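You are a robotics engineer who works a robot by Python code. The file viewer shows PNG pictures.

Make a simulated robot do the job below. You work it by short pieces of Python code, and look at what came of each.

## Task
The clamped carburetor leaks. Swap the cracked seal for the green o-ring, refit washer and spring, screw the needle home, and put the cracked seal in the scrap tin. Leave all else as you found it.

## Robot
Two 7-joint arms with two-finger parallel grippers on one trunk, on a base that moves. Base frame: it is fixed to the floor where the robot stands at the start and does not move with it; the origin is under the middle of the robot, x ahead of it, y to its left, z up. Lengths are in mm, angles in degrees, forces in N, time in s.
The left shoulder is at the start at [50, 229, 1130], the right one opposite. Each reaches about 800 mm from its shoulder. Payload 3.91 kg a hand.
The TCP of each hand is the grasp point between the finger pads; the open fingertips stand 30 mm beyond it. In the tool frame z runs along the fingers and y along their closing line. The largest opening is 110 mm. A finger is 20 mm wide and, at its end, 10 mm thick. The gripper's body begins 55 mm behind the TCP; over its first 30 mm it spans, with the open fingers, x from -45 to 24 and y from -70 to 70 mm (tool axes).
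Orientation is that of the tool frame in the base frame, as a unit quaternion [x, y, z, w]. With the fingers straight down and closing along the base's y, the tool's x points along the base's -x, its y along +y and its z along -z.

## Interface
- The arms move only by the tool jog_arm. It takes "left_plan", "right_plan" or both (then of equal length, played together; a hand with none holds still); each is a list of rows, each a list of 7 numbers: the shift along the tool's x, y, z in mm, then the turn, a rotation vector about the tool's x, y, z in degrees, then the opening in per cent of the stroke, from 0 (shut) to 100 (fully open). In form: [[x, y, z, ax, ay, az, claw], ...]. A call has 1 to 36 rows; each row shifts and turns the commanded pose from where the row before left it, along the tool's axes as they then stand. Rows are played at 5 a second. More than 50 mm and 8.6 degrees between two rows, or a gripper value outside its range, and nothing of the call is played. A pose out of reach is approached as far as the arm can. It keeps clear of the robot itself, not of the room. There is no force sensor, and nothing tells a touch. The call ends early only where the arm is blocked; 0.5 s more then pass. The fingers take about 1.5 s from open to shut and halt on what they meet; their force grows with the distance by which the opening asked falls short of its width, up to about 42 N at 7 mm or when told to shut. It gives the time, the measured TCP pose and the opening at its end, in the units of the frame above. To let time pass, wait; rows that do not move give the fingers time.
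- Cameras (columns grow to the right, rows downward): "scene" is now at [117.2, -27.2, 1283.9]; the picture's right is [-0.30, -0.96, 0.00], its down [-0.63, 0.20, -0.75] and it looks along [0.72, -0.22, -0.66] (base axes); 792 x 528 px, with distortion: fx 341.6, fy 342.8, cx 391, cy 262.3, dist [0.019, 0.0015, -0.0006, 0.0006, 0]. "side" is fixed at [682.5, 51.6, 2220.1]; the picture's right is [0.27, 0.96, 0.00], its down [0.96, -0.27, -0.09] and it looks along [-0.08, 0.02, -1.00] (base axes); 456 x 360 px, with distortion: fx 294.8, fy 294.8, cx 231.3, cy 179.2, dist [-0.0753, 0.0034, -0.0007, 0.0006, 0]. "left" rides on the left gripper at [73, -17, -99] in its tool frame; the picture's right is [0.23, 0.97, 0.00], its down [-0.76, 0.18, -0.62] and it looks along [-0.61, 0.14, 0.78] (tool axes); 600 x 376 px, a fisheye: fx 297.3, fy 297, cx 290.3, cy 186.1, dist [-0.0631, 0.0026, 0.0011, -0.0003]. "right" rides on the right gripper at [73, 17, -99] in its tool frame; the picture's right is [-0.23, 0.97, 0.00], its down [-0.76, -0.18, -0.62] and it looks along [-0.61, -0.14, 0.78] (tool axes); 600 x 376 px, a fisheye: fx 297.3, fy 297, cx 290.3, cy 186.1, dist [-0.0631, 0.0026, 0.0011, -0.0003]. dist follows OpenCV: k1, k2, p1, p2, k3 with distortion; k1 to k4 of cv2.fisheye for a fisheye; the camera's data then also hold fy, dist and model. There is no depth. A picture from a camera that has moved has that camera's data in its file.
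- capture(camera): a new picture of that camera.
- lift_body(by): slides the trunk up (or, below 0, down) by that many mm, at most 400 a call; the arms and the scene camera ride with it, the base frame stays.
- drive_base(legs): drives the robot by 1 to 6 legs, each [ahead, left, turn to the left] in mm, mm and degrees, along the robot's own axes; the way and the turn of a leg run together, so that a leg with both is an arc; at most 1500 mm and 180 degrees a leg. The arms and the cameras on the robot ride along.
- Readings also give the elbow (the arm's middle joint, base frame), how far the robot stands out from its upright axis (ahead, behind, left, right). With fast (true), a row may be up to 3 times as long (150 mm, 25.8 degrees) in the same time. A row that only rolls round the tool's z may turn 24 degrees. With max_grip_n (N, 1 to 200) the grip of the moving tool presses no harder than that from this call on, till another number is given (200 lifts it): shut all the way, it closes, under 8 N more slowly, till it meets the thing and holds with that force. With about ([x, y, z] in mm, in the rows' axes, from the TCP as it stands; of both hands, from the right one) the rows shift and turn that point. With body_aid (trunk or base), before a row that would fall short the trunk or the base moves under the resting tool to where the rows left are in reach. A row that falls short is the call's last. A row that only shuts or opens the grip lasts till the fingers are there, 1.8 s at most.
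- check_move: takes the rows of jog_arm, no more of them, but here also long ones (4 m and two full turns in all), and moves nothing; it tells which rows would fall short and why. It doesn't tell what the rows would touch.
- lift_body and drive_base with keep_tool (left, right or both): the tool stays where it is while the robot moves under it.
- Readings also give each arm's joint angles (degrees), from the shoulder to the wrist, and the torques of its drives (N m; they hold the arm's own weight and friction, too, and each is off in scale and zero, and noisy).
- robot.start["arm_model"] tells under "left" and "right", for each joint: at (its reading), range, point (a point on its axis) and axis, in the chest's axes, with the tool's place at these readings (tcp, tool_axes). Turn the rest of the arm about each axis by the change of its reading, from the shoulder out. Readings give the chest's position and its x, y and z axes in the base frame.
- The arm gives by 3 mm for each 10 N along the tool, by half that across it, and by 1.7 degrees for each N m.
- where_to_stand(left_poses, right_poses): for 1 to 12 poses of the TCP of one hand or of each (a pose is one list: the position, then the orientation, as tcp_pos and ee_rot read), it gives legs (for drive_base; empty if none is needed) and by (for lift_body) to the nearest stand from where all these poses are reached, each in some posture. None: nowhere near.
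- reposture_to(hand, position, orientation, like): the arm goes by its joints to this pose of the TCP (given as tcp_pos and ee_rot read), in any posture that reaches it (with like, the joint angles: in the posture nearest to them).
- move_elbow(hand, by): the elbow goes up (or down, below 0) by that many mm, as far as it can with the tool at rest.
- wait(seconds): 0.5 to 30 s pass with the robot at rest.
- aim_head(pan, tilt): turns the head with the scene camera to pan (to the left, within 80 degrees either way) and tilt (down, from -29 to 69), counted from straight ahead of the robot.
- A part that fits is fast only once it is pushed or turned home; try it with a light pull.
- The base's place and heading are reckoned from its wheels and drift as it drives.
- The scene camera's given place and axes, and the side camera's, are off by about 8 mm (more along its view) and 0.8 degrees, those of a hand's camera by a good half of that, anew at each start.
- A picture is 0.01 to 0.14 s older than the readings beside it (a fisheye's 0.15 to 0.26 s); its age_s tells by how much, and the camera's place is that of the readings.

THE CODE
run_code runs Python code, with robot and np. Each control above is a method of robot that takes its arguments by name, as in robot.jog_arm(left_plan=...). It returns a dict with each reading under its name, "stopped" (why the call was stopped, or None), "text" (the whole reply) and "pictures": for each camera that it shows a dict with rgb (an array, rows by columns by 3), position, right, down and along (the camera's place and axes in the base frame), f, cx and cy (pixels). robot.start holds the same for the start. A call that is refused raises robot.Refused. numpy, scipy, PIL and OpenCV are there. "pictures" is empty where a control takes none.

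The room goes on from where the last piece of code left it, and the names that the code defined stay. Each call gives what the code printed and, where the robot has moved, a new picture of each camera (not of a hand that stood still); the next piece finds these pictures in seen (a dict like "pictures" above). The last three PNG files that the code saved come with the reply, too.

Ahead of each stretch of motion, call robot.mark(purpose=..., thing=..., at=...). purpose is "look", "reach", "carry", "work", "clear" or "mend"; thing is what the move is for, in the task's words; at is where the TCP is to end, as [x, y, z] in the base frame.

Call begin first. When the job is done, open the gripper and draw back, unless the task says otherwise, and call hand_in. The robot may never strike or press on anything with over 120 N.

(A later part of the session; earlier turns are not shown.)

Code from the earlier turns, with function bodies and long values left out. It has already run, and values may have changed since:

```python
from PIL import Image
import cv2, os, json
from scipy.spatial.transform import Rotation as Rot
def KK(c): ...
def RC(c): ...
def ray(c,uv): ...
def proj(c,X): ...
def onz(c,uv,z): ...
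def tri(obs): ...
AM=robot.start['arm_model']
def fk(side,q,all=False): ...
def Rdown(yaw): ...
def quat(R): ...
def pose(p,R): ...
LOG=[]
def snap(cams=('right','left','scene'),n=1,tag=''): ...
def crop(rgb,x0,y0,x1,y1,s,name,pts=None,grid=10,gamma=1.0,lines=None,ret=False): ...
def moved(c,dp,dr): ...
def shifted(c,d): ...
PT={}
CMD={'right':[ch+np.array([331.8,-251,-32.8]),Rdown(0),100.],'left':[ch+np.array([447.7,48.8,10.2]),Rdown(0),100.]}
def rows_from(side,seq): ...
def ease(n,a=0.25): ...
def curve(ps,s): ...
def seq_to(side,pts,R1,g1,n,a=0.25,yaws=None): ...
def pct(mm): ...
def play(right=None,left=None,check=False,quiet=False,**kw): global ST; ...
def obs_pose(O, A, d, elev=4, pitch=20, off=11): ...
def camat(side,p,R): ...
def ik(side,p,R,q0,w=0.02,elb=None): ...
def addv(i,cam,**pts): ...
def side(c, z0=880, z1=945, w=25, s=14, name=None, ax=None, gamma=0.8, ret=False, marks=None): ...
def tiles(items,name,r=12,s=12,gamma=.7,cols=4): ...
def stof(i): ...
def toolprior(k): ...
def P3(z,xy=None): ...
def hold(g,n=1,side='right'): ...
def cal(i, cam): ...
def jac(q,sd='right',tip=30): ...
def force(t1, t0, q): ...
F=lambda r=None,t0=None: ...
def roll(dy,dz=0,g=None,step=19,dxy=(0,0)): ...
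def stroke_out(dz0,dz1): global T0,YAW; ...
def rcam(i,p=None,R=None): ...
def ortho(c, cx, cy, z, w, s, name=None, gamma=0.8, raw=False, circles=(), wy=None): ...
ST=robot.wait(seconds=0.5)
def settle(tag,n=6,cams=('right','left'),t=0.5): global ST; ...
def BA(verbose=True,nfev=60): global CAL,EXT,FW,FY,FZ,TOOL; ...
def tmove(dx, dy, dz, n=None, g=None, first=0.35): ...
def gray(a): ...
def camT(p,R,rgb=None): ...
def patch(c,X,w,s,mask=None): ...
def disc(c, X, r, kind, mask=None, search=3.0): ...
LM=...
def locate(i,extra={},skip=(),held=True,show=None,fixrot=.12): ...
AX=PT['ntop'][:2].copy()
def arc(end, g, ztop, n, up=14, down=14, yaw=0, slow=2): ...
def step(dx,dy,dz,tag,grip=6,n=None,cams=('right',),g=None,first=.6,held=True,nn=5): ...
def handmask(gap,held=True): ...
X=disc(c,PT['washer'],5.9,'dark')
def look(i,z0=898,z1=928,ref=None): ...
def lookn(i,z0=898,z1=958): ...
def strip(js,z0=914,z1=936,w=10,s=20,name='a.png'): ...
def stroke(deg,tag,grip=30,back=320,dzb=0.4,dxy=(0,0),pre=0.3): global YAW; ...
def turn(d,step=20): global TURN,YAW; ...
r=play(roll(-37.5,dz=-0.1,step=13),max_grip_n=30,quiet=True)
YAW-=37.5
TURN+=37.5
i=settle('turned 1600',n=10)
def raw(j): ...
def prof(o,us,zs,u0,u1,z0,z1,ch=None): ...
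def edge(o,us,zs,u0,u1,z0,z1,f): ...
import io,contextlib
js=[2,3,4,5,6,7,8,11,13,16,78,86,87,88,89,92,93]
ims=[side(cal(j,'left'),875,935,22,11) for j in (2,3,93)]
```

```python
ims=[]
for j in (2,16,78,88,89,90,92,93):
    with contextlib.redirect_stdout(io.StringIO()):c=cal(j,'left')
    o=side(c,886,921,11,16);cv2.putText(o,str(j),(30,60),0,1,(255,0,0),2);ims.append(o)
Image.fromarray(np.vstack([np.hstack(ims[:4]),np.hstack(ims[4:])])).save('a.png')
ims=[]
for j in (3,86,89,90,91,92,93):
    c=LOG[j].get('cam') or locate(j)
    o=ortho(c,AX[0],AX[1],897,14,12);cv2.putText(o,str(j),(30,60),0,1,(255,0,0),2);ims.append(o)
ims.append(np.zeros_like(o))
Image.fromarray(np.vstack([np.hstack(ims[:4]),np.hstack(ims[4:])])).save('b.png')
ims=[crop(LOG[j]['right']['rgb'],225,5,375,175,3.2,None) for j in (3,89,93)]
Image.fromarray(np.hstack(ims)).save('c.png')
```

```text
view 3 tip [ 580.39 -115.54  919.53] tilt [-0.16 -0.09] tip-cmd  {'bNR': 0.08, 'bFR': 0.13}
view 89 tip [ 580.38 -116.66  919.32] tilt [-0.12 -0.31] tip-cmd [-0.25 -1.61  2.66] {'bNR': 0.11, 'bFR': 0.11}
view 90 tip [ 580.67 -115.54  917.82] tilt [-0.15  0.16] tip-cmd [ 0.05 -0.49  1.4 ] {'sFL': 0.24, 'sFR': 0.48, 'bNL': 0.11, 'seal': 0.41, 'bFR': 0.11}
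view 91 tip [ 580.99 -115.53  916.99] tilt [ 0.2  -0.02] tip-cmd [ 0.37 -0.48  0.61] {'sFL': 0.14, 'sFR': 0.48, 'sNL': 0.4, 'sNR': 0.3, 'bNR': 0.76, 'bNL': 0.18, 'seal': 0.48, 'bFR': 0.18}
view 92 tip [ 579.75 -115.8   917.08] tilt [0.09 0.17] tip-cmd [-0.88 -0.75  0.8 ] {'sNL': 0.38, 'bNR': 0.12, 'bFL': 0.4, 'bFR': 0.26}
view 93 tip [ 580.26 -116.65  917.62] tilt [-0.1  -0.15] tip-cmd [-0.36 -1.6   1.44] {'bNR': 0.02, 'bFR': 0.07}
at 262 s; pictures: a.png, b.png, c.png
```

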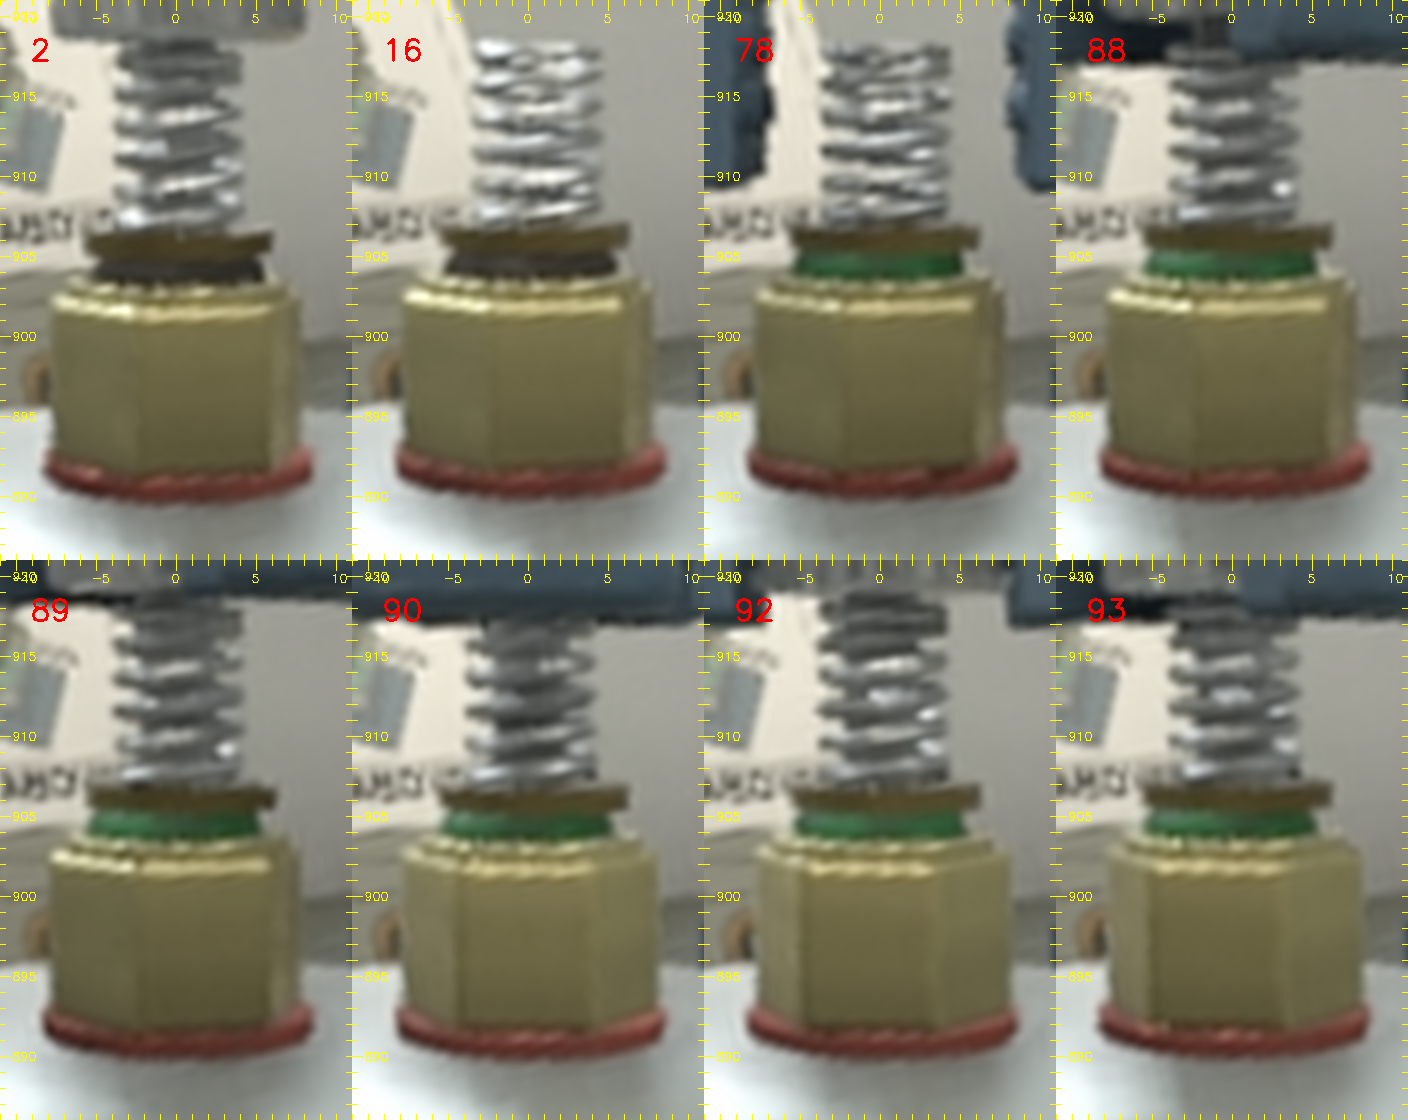

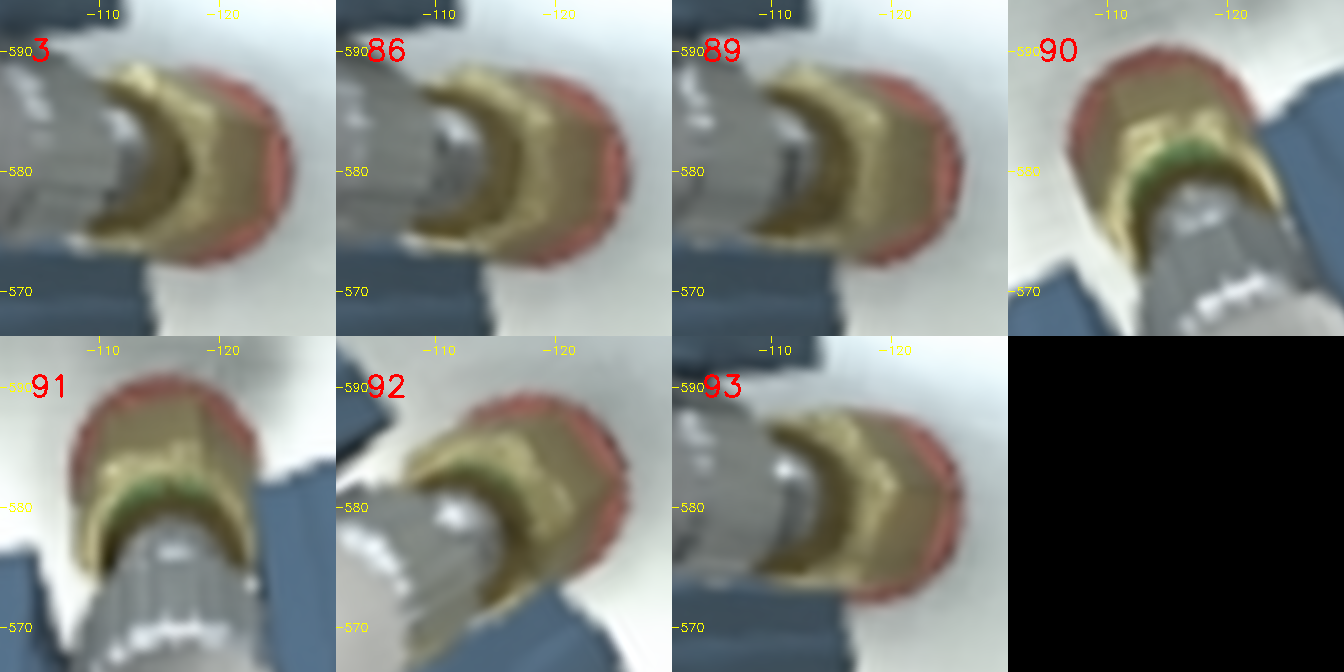

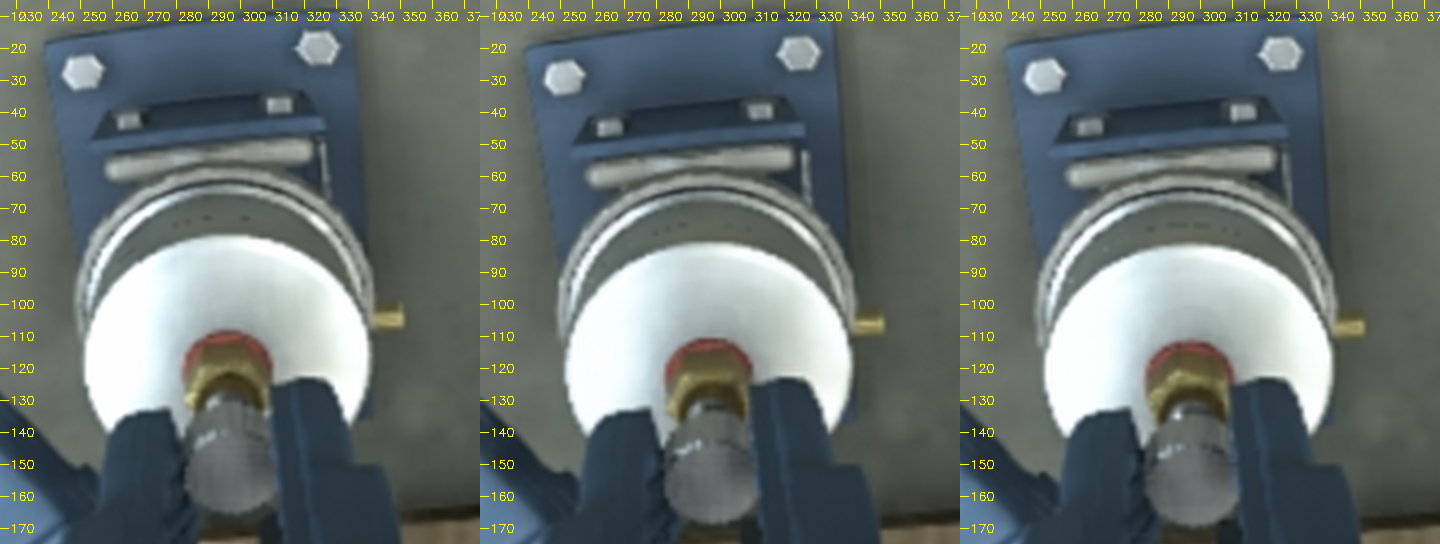

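```python
s=snap(('scene','side'),n=6,tag='tin');j=len(LOG)-1
crop(s['scene']['rgb'],570,175,690,255,10,'a.png')
crop(s['side']['rgb'],40,215,140,315,9,'b.png')
print(EXT.keys(),EXT.get('scene'),EXT.get('side'))
print(s['scene']['position'],s['side']['position'])
```

```text
snap 94 tin
dict_keys(['scene', 'right', 'left']) [-2.18 -4.98 10.83  0.19 -0.54  0.2 ] None
[ 244.9 -170.  1277.2] [ 682.5   51.6 2220.1]
at 262 s; pictures: a.png, b.png
```

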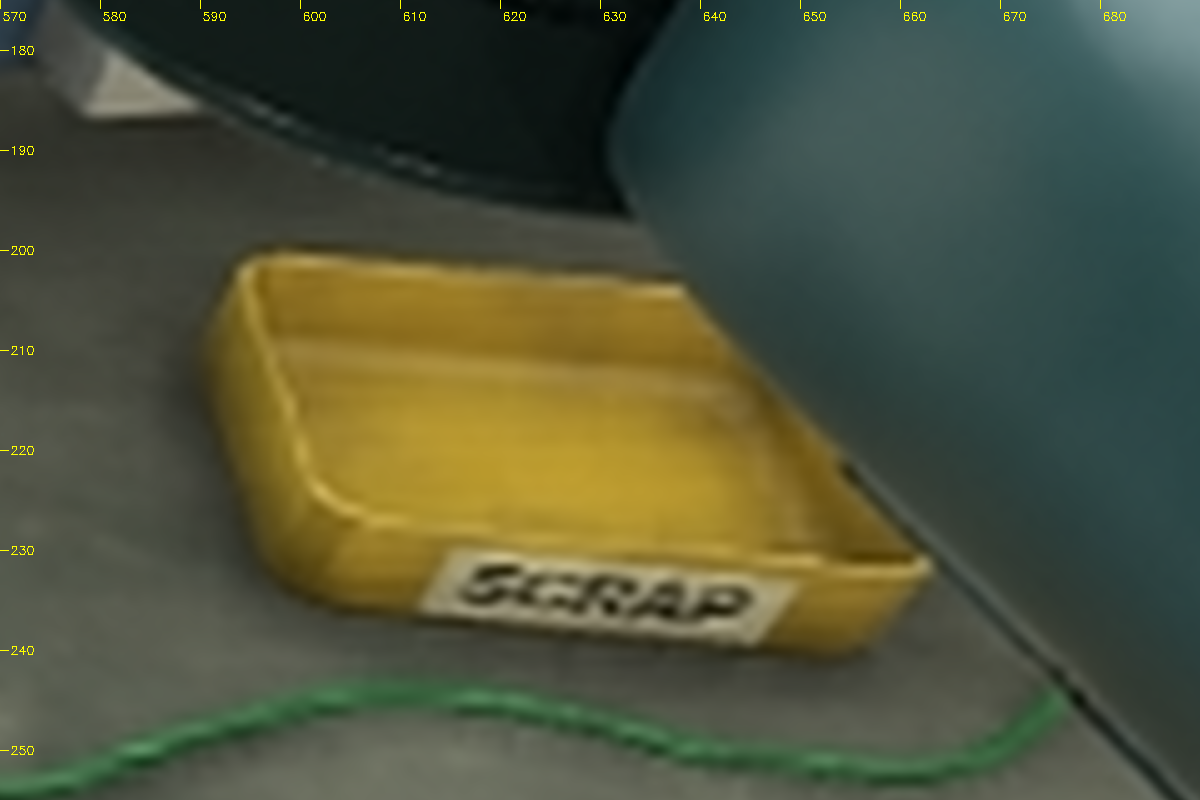

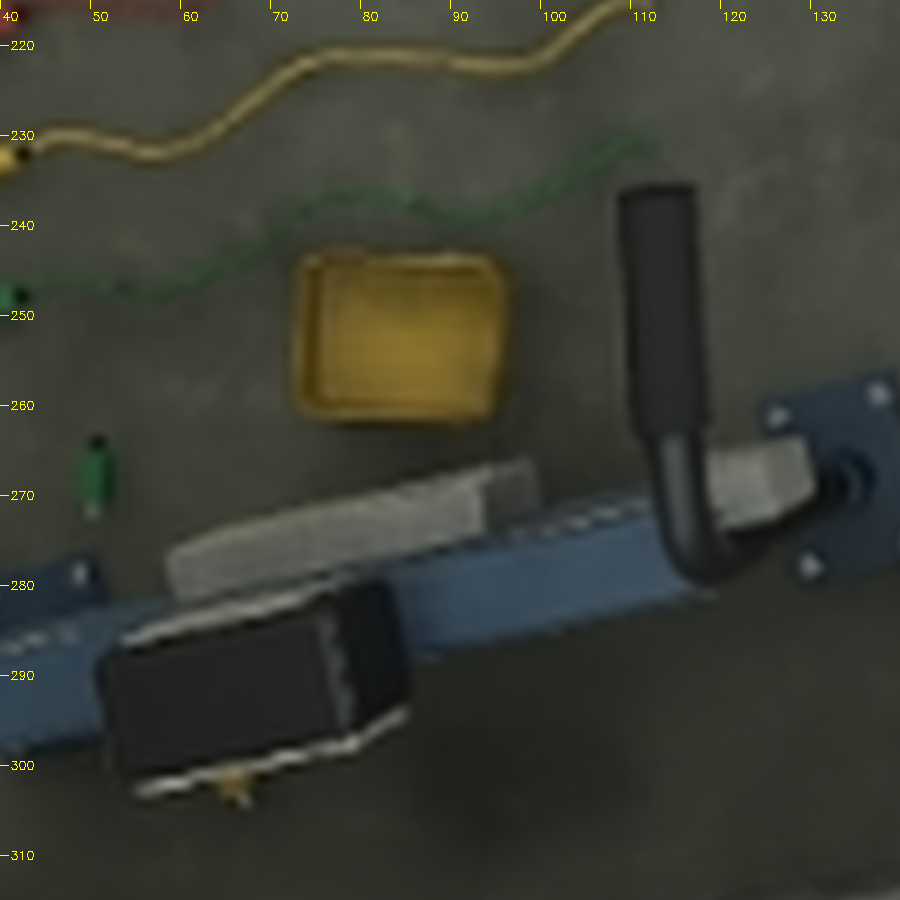

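```python
cs=moved(s['scene'],EXT['scene'][:3],EXT['scene'][3:]);cd=s['side']
names=['sFL','sFR','sNL','sNR','hold','seal']
print([ (n,np.round(proj(cd,PT[n]),1)) for n in names])
crop(cd['rgb'],130,170,210,230,12,'a.png',pts=[proj(cd,PT[n]) for n in names])
print('tin corners scene z820',[np.round(onz(cs,uv,820)) for uv in [(594,200.5),(602.5,227),(663,232),(648,204)]])
print('tin foot scene z800',[np.round(onz(cs,uv,800)) for uv in [(601,236),(656,241)]])
print('tin corners side z820',[np.round(onz(cd,uv,820)) for uv in [(73,243),(94.5,244),(93.5,262),(72,261.5)]])
for j in (0,1):print(j,LOG[j]['scene']['position'])
Image.fromarray(np.asarray(LOG[0]['scene']['rgb']).astype(np.uint8)).resize((1584,1056),Image.LANCZOS).save('b.png')
Image.fromarray(np.asarray(robot.start['pictures']['scene']['rgb']).astype(np.uint8)).resize((1584,1056),Image.LANCZOS).save('c.png')
```

```text
[('sFL', array([172.7, 210.1])), ('sFR', array([148.2, 215.9])), ('sNL', array([166.6, 182.6])), ('sNR', array([142.4, 188.4])), ('hold', array([163.7, 204.9])), ('seal', array([153.7, 201.7]))]
tin corners scene z820 [array([ 775., -667.,  820.]), array([ 695., -639.,  820.]), array([ 665., -742.,  820.]), array([ 747., -767.,  820.])]
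tin foot scene z800 [array([ 691., -643.,  800.]), array([ 662., -738.,  800.])]
tin corners side z820 [array([ 654., -731.,  820.]), array([ 685., -629.,  820.]), array([ 767., -655.,  820.]), array([ 738., -758.,  820.])]
0 [ 244.8 -169.5 1273.4]
1 [ 245.  -169.5 1278. ]
at 262 s; pictures: a.png, b.png, c.png
```

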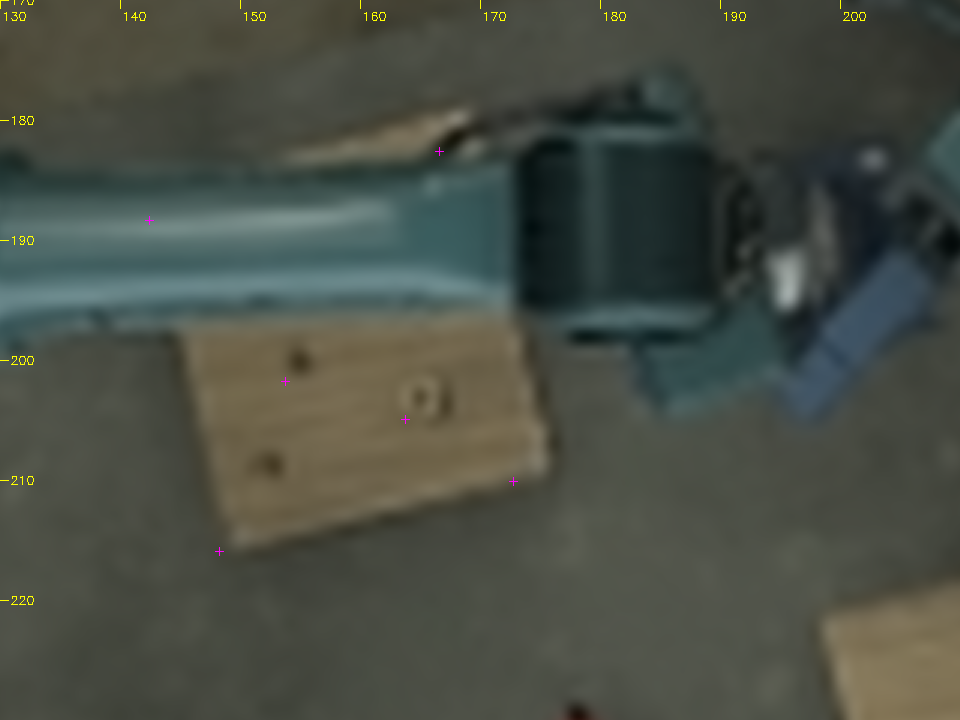

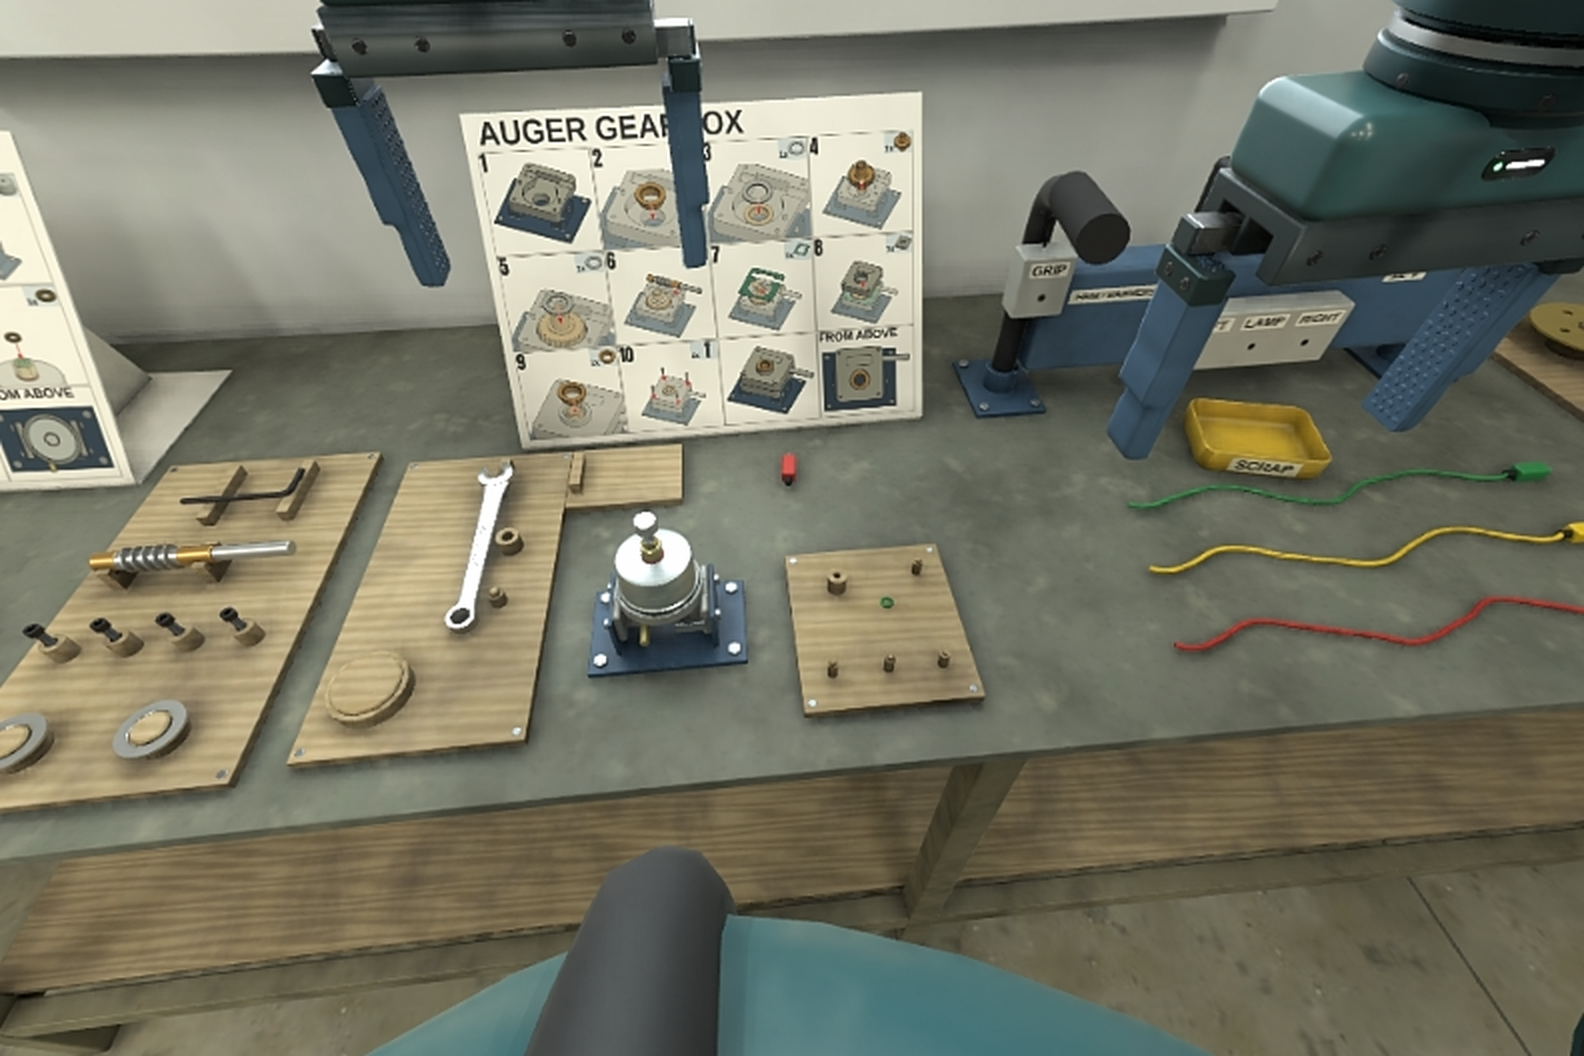

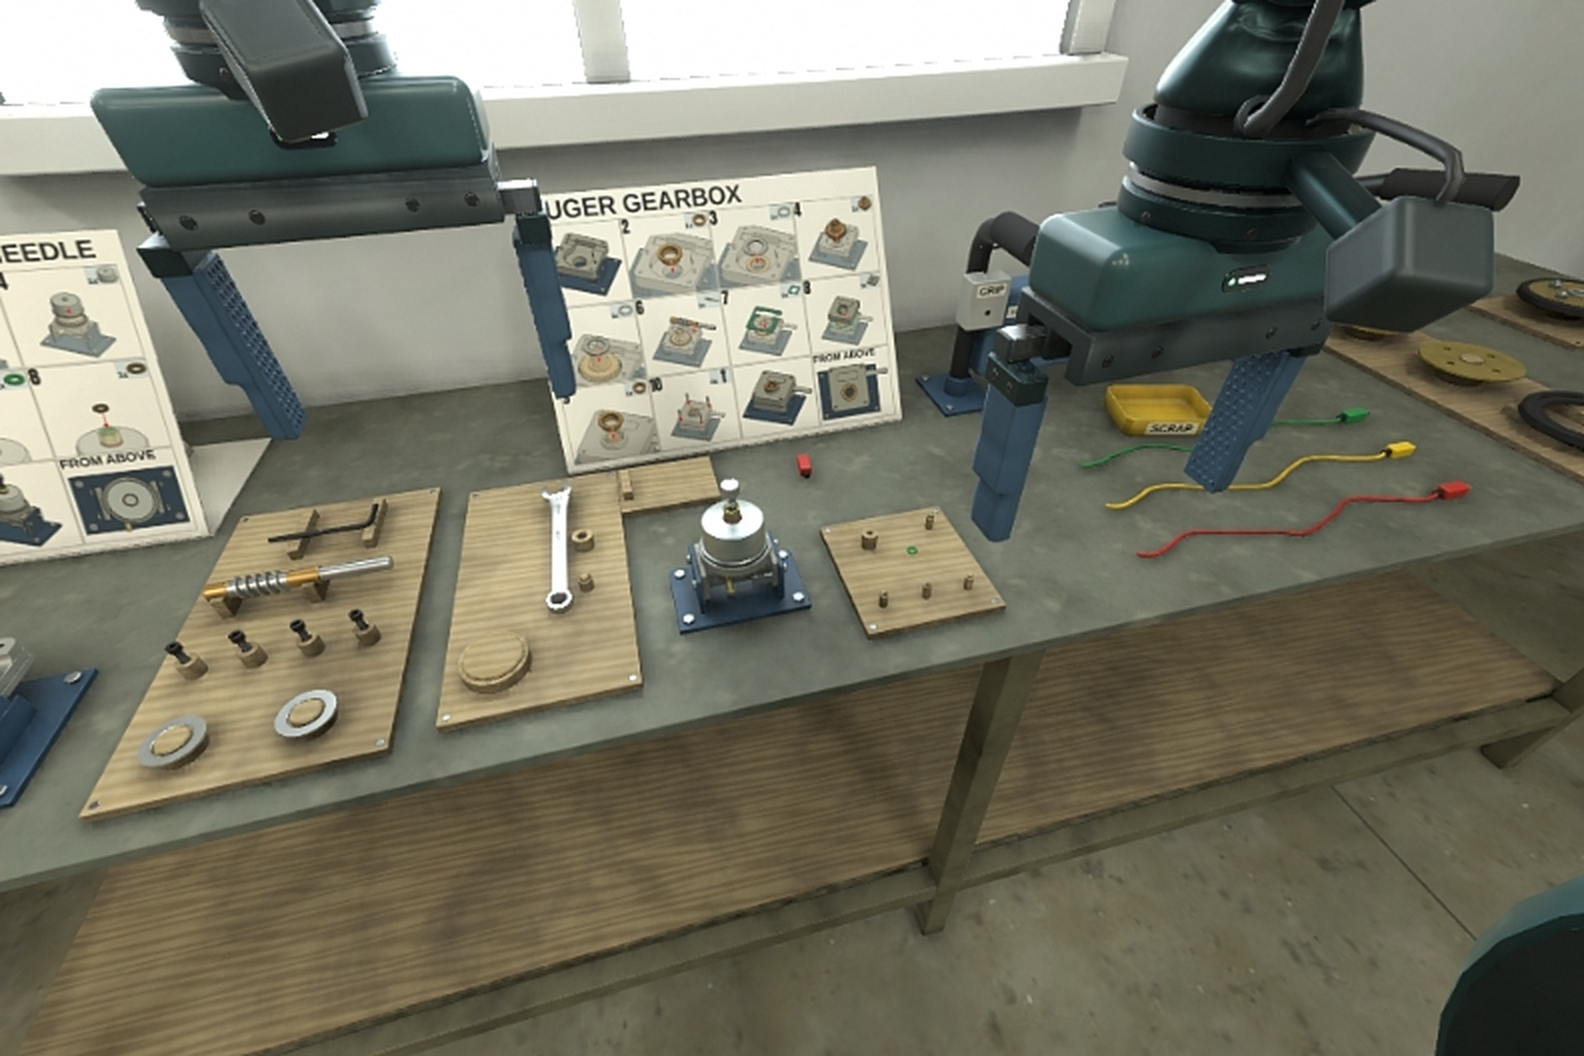

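```python
off=np.array([1.5,-1.5])
c0=moved(LOG[0]['scene'],EXT['scene'][:3],EXT['scene'][3:])
T=lambda a,b,c=c0:tri([(c,a),(cd,np.array(b)-off)])
print('box top front right',T((677.5,153),(58.5,276)))
print('headlight top front L',T((632,95),(76,281),c0),'R',T((686,92),(52,287.5),c0))
print('grip end',T((551,118),(113,236)))
print('bar bend',T((526,92),(118,277)))
print('foot',T((500,192),(133,268)))
crop(cd['rgb'],0,230,150,330,8,'a.png')
TIN=np.array([720,-701,801.])
def Rt(yaw,tilt,az):
    d=np.array([np.cos(np.radians(az)),np.sin(np.radians(az)),0]);ax=np.cross([0,0,-1],d)
    return Rot.from_rotvec(np.radians(tilt)*ax).as_matrix()@Rdown(yaw)
q0=LOG[49]['st']['right_joint angles'];print(q0)
for yaw in(-47,-20,0):
  for tilt in (0,10,20,25):
    R=Rt(yaw,tilt,-30);p=TIN+[-5,2,8]-30*R[:,2]
    q,e,el=ik('right',p,R,q0);pts=fk('right',q,True)[2]
    print(yaw,tilt,np.round(R[:,2],2),'err %.1f'%e,np.round(q),'elbow',np.round(el),'wrist',np.round(pts[5]+ST['chest position']))
print(AM['right']['range'])
```

```text
box top front right (array([ 785.21, -797.54,  905.75]), [1.95, 1.95])
headlight top front L (array([ 814.36, -662.26, 1011.85]), [3.89, 3.89]) R (array([ 817.07, -770.49, 1008.12]), [0.63, 0.63])
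grip end (array([ 677.85, -441.91, 1053.25]), [0.47, 0.47])
bar bend (array([ 842.38, -481.51, 1019.39]), [3.59, 3.59])
foot (array([ 849.44, -491.79,  803.64]), [0.81, 0.81])
[80.0, 38.4, -96.8, 103.7, -101.1, 79.4, -66.2]
-47 0 [ 0.  0. -1.] err 11.5 [  78.   33.  -85.    8.  -90.   77. -159.] elbow [ 444. -542. 1081.] wrist [ 700. -691. 1030.]
-47 10 [ 0.15 -0.09 -0.98] err 0.0 [  77.   48.  -89.   37.  -92.   69. -143.] elbow [ 397. -604. 1086.] wrist [ 682. -680. 1026.]
-47 20 [ 0.3  -0.17 -0.94] err 0.0 [  78.   57.  -94.   56.  -99.   58. -129.] elbow [ 361. -637. 1094.] wrist [ 650. -661. 1016.]
-47 25 [ 0.37 -0.21 -0.91] err 0.0 [  79.   60.  -97.   63. -104.   52. -122.] elbow [ 347. -646. 1098.] wrist [ 634. -653. 1008.]
-20 0 [ 0.  0. -1.] err 20.2 [  78.   43.  -89.   28.  -90.   75. -172.] elbow [ 415. -584. 1086.] wrist [ 695. -680. 1030.]
-20 10 [ 0.15 -0.09 -0.98] err 0.1 [  78.   48.  -89.   37.  -92.   69. -170.] elbow [ 397. -604. 1086.] wrist [ 682. -680. 1026.]
-20 20 [ 0.3  -0.17 -0.94] err 0.0 [  78.   57.  -95.   56.  -99.   57. -156.] elbow [ 361. -637. 1095.] wrist [ 650. -661. 1016.]
-20 25 [ 0.37 -0.21 -0.91] err 0.0 [  80.   60.  -98.   63. -104.   52. -149.] elbow [ 348. -646. 1100.] wrist [ 634. -653. 1008.]
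0 0 [ 0.  0. -1.] err 48.1 [  84.   50. -103.   48.  -90.   67. -172.] elbow [ 390. -614. 1107.] wrist [ 678. -652. 1027.]
0 10 [ 0.15 -0.09 -0.98] err 26.3 [  86.   53. -109.   53.  -90.   60. -172.] elbow [ 380. -624. 1115.] wrist [ 664. -652. 1022.]
0 20 [ 0.3  -0.17 -0.94] err 5.1 [  89.   56. -115.   58.  -90.   51. -172.] elbow [ 367. -635. 1123.] wrist [ 647. -656. 1015.]
0 25 [ 0.37 -0.21 -0.91] err 0.0 [  80.   60.  -99.   63. -103.   52. -169.] elbow [ 349. -646. 1101.] wrist [ 634. -653. 1008.]
[[-66.0, 170.0], [-23.0, 147.0], [-147.0, 147.0], [2.0, 144.0], [-164.0, 164.0], [-115.0, 115.0], [-172.0, 172.0]]
at 262 s; pictures: a.png
```

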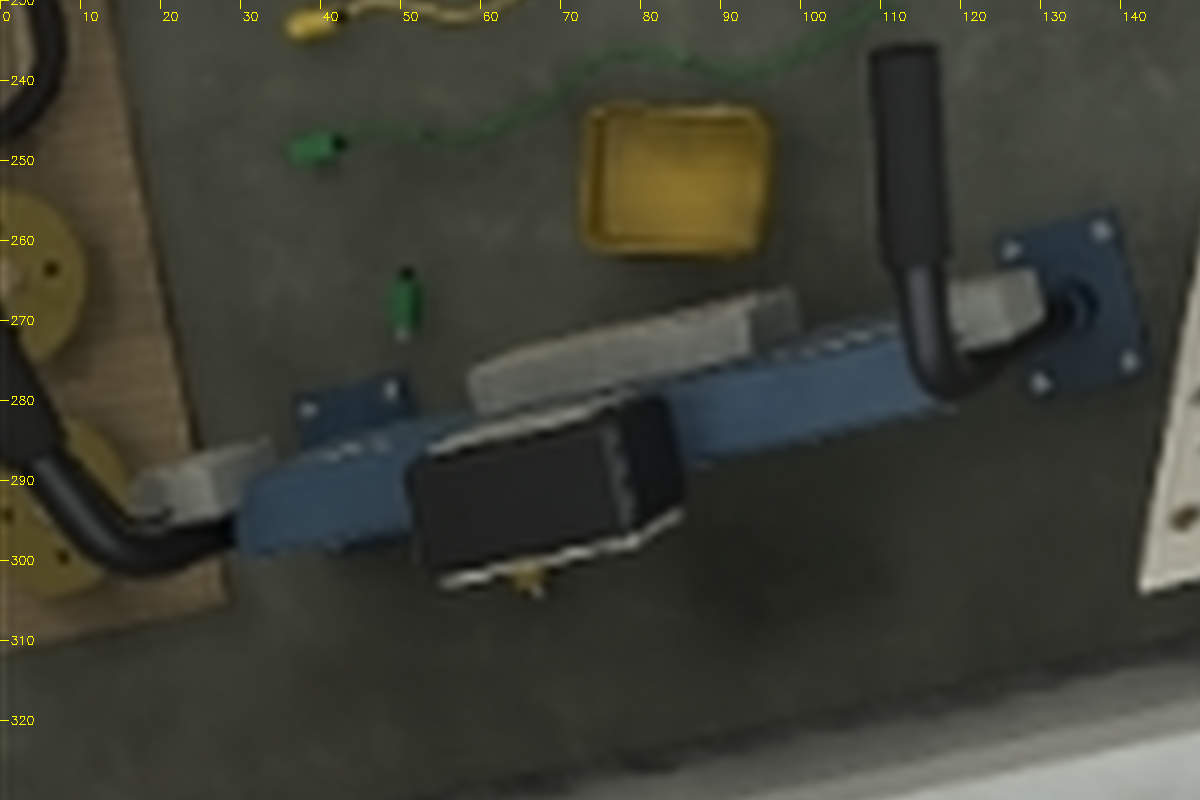

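```python
robot.mark(purpose='clear',thing='needle',at=[580.4,-115.5,970])
r=play(hold(pct(24),1),max_grip_n=30,quiet=True);print(r['right_finger_gap'])
robot.mark(purpose='reach',thing='cracked seal',at=[566.2,-302.6,838.5])
sq=arc([566.5,-302.1,838.6],pct(19),992,24,up=22,down=14,yaw=239.5)
rows=np.array(rows_from('right',sq));print(np.round(rows[:,[0,1,2,5]],1).T)
print(np.round([x[0] for x in sq[:9]],1))
r=play(sq,max_grip_n=5);YAW=-25
i=settle('around seal',n=6);print(F());c=locate(i,held=False,skip=('seal',),show='b.png')
X=disc(c,PT['seal'],*LM['seal']);p,R=c['tool'];print('seal',X,'in tool',R.T@((X if X is not None else PT['seal'])-p))
ims=[side(cal(j,'left'),884,934,14,17) for j in (2,i)]
Image.fromarray(np.hstack(ims)).save('a.png')
```

```text
t 262.1 stopped None chest [129.6, -158.4, 1134.2]
24.5
[[  0.    0.    0.    0.    0.3   9.   12.8  13.2  11.1   6.4  -0.1  -6.9 -12.1 -14.1 -12.7  -9.   -5.1  -2.2  -0.7  -0.1  -0.    0.    0.    0. ]
 [  0.    0.    0.    0.    0.    1.9   5.6  10.2  15.1  19.1  20.7  19.2  14.6   8.3   2.5  -1.2  -2.4  -2.   -1.   -0.3  -0.    0.    0.    0. ]
 [ -1.4  -2.4  -4.2  -6.5  -9.   -6.6  -2.9  -0.8   1.2   3.4   5.9   8.6  11.4  14.   15.8  16.4  15.7  14.   11.6   9.    6.5   4.2   2.4   1.4]
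 [  0.    0.    0.    0.   -2.1 -11.8 -14.1 -16.  -17.6 -18.7 -19.5 -19.9 -19.9 -19.5 -18.7 -17.6 -16.  -14.1 -11.8  -2.1   0.    0.    0.    0. ]]
[[ 580.6 -115.   947.6]
 [ 580.6 -115.   950. ]
 [ 580.6 -115.   954.2]
 [ 580.6 -115.   960.7]
 [ 580.6 -115.3  969.7]
 [ 579.9 -124.5  976.3]
 [ 578.9 -138.5  979.2]
 [ 577.6 -155.1  980.1]
 [ 576.2 -173.8  978.9]]
Traceback (most recent call last):
  File "code123", line 7, in <module>
    r=play(sq,max_grip_n=5);YAW=-25
  File "code8", line 42, in play
    r=robot.jog_arm(**a,**kw);ST=r
Refused: row 6 steps farther than a row can; nothing moved
at 262 s; pictures: scene, right, side
```

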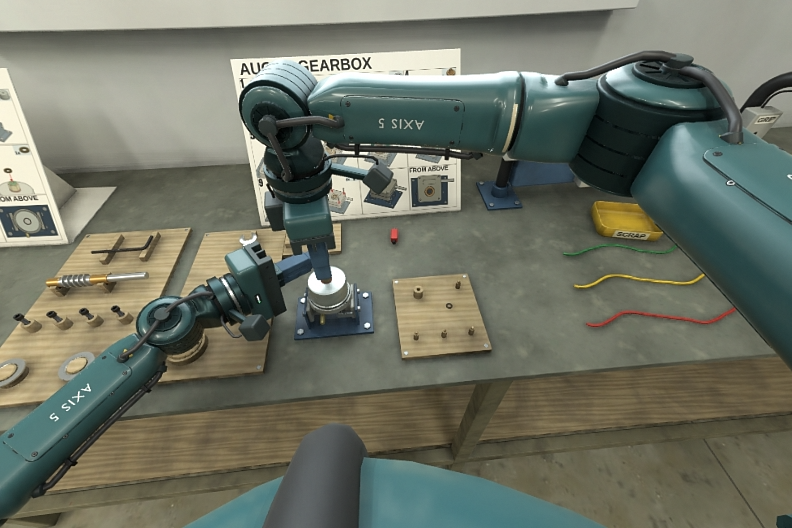

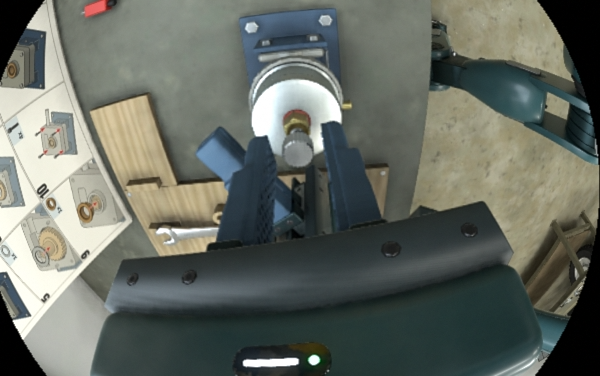

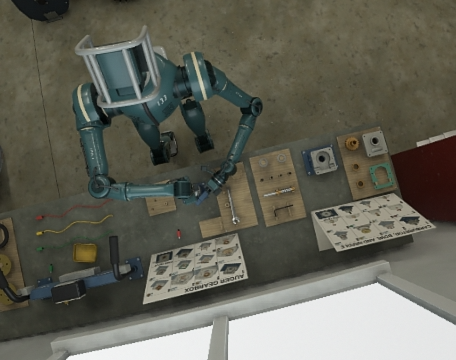

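```python
n=33
sq0=arc([566.5,-302.1,838.6],pct(19),992,n,up=22,down=14,yaw=0)
w=np.minimum(1,np.minimum(np.arange(1,n+1)/2.5,np.clip((n-1-np.arange(1,n+1))/2.5,0,None)));ky=np.cumsum(w)/w.sum()
R0=CMD['right'][1]
sq=[(p_,Rot.from_euler('z',239.5*k,degrees=True).as_matrix()@R0,g_) for (p_,_,g_),k in zip(sq0,ky)]
rows=np.array(rows_from('right',sq));print(np.abs(rows[:,5]).max(),np.round([x[0] for x in sq[:10]],1))
r=play(sq,max_grip_n=5);YAW=-25
i=settle('around seal',n=6);print(F());c=locate(i,held=False,skip=('seal',),show='b.png')
X=disc(c,PT['seal'],*LM['seal']);p,R=c['tool'];print('seal',X,'in tool',R.T@((X if X is not None else PT['seal'])-p))
ims=[side(cal(j,'left'),884,934,14,17) for j in (2,i)]
Image.fromarray(np.hstack(ims)).save('a.png')
```

```text
8.146258503401404 [[ 580.6 -115.   947.2]
 [ 580.6 -115.   948.5]
 [ 580.6 -115.   950.6]
 [ 580.6 -115.   953.7]
 [ 580.6 -115.   958. ]
 [ 580.6 -115.   963.7]
 [ 580.6 -115.7  970.6]
 [ 580.1 -122.4  975.5]
 [ 579.4 -131.8  978.2]
 [ 578.5 -142.8  979.7]]
right cmd [ 566.5 -302.1  838.6] read-cmd [1.1 0.9 1.1] rot [-0.2   0.16  0.18] gap 18.7 q [79.4, 38.4, -95.6, 103.5, -101.0, 80.3, -88.8] tau [12.89, 0.46, 5.19, 2.17, -0.05, 0.08, 0.06]
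t 268.9 stopped None chest [129.6, -158.4, 1134.1]
snap 95 around seal
  tau [13.24, 0.68, 5.33, 1.85, 0.04, 0.11, 0.02] gap 18.7 read-cmd [0.9 1.  1.2]
[-0.28  0.03 -1.21  0.01]
view 95 tip [ 565.55 -301.41  809.16] tilt [-0.2  -0.13] tip-cmd [-0.95  0.69  0.56] {'sFL': 0.06, 'sNR': 0.01, 'bFR': 0.06}
seal [ 566.09 -302.73  809.  ] in tool [-1.05 -0.96 30.16]
left shift px [-0.  0.] cc 1.000
left shift px [ 0.23 -0.41] cc 0.972
at 269 s; pictures: scene, right, side, b.png, a.png
```

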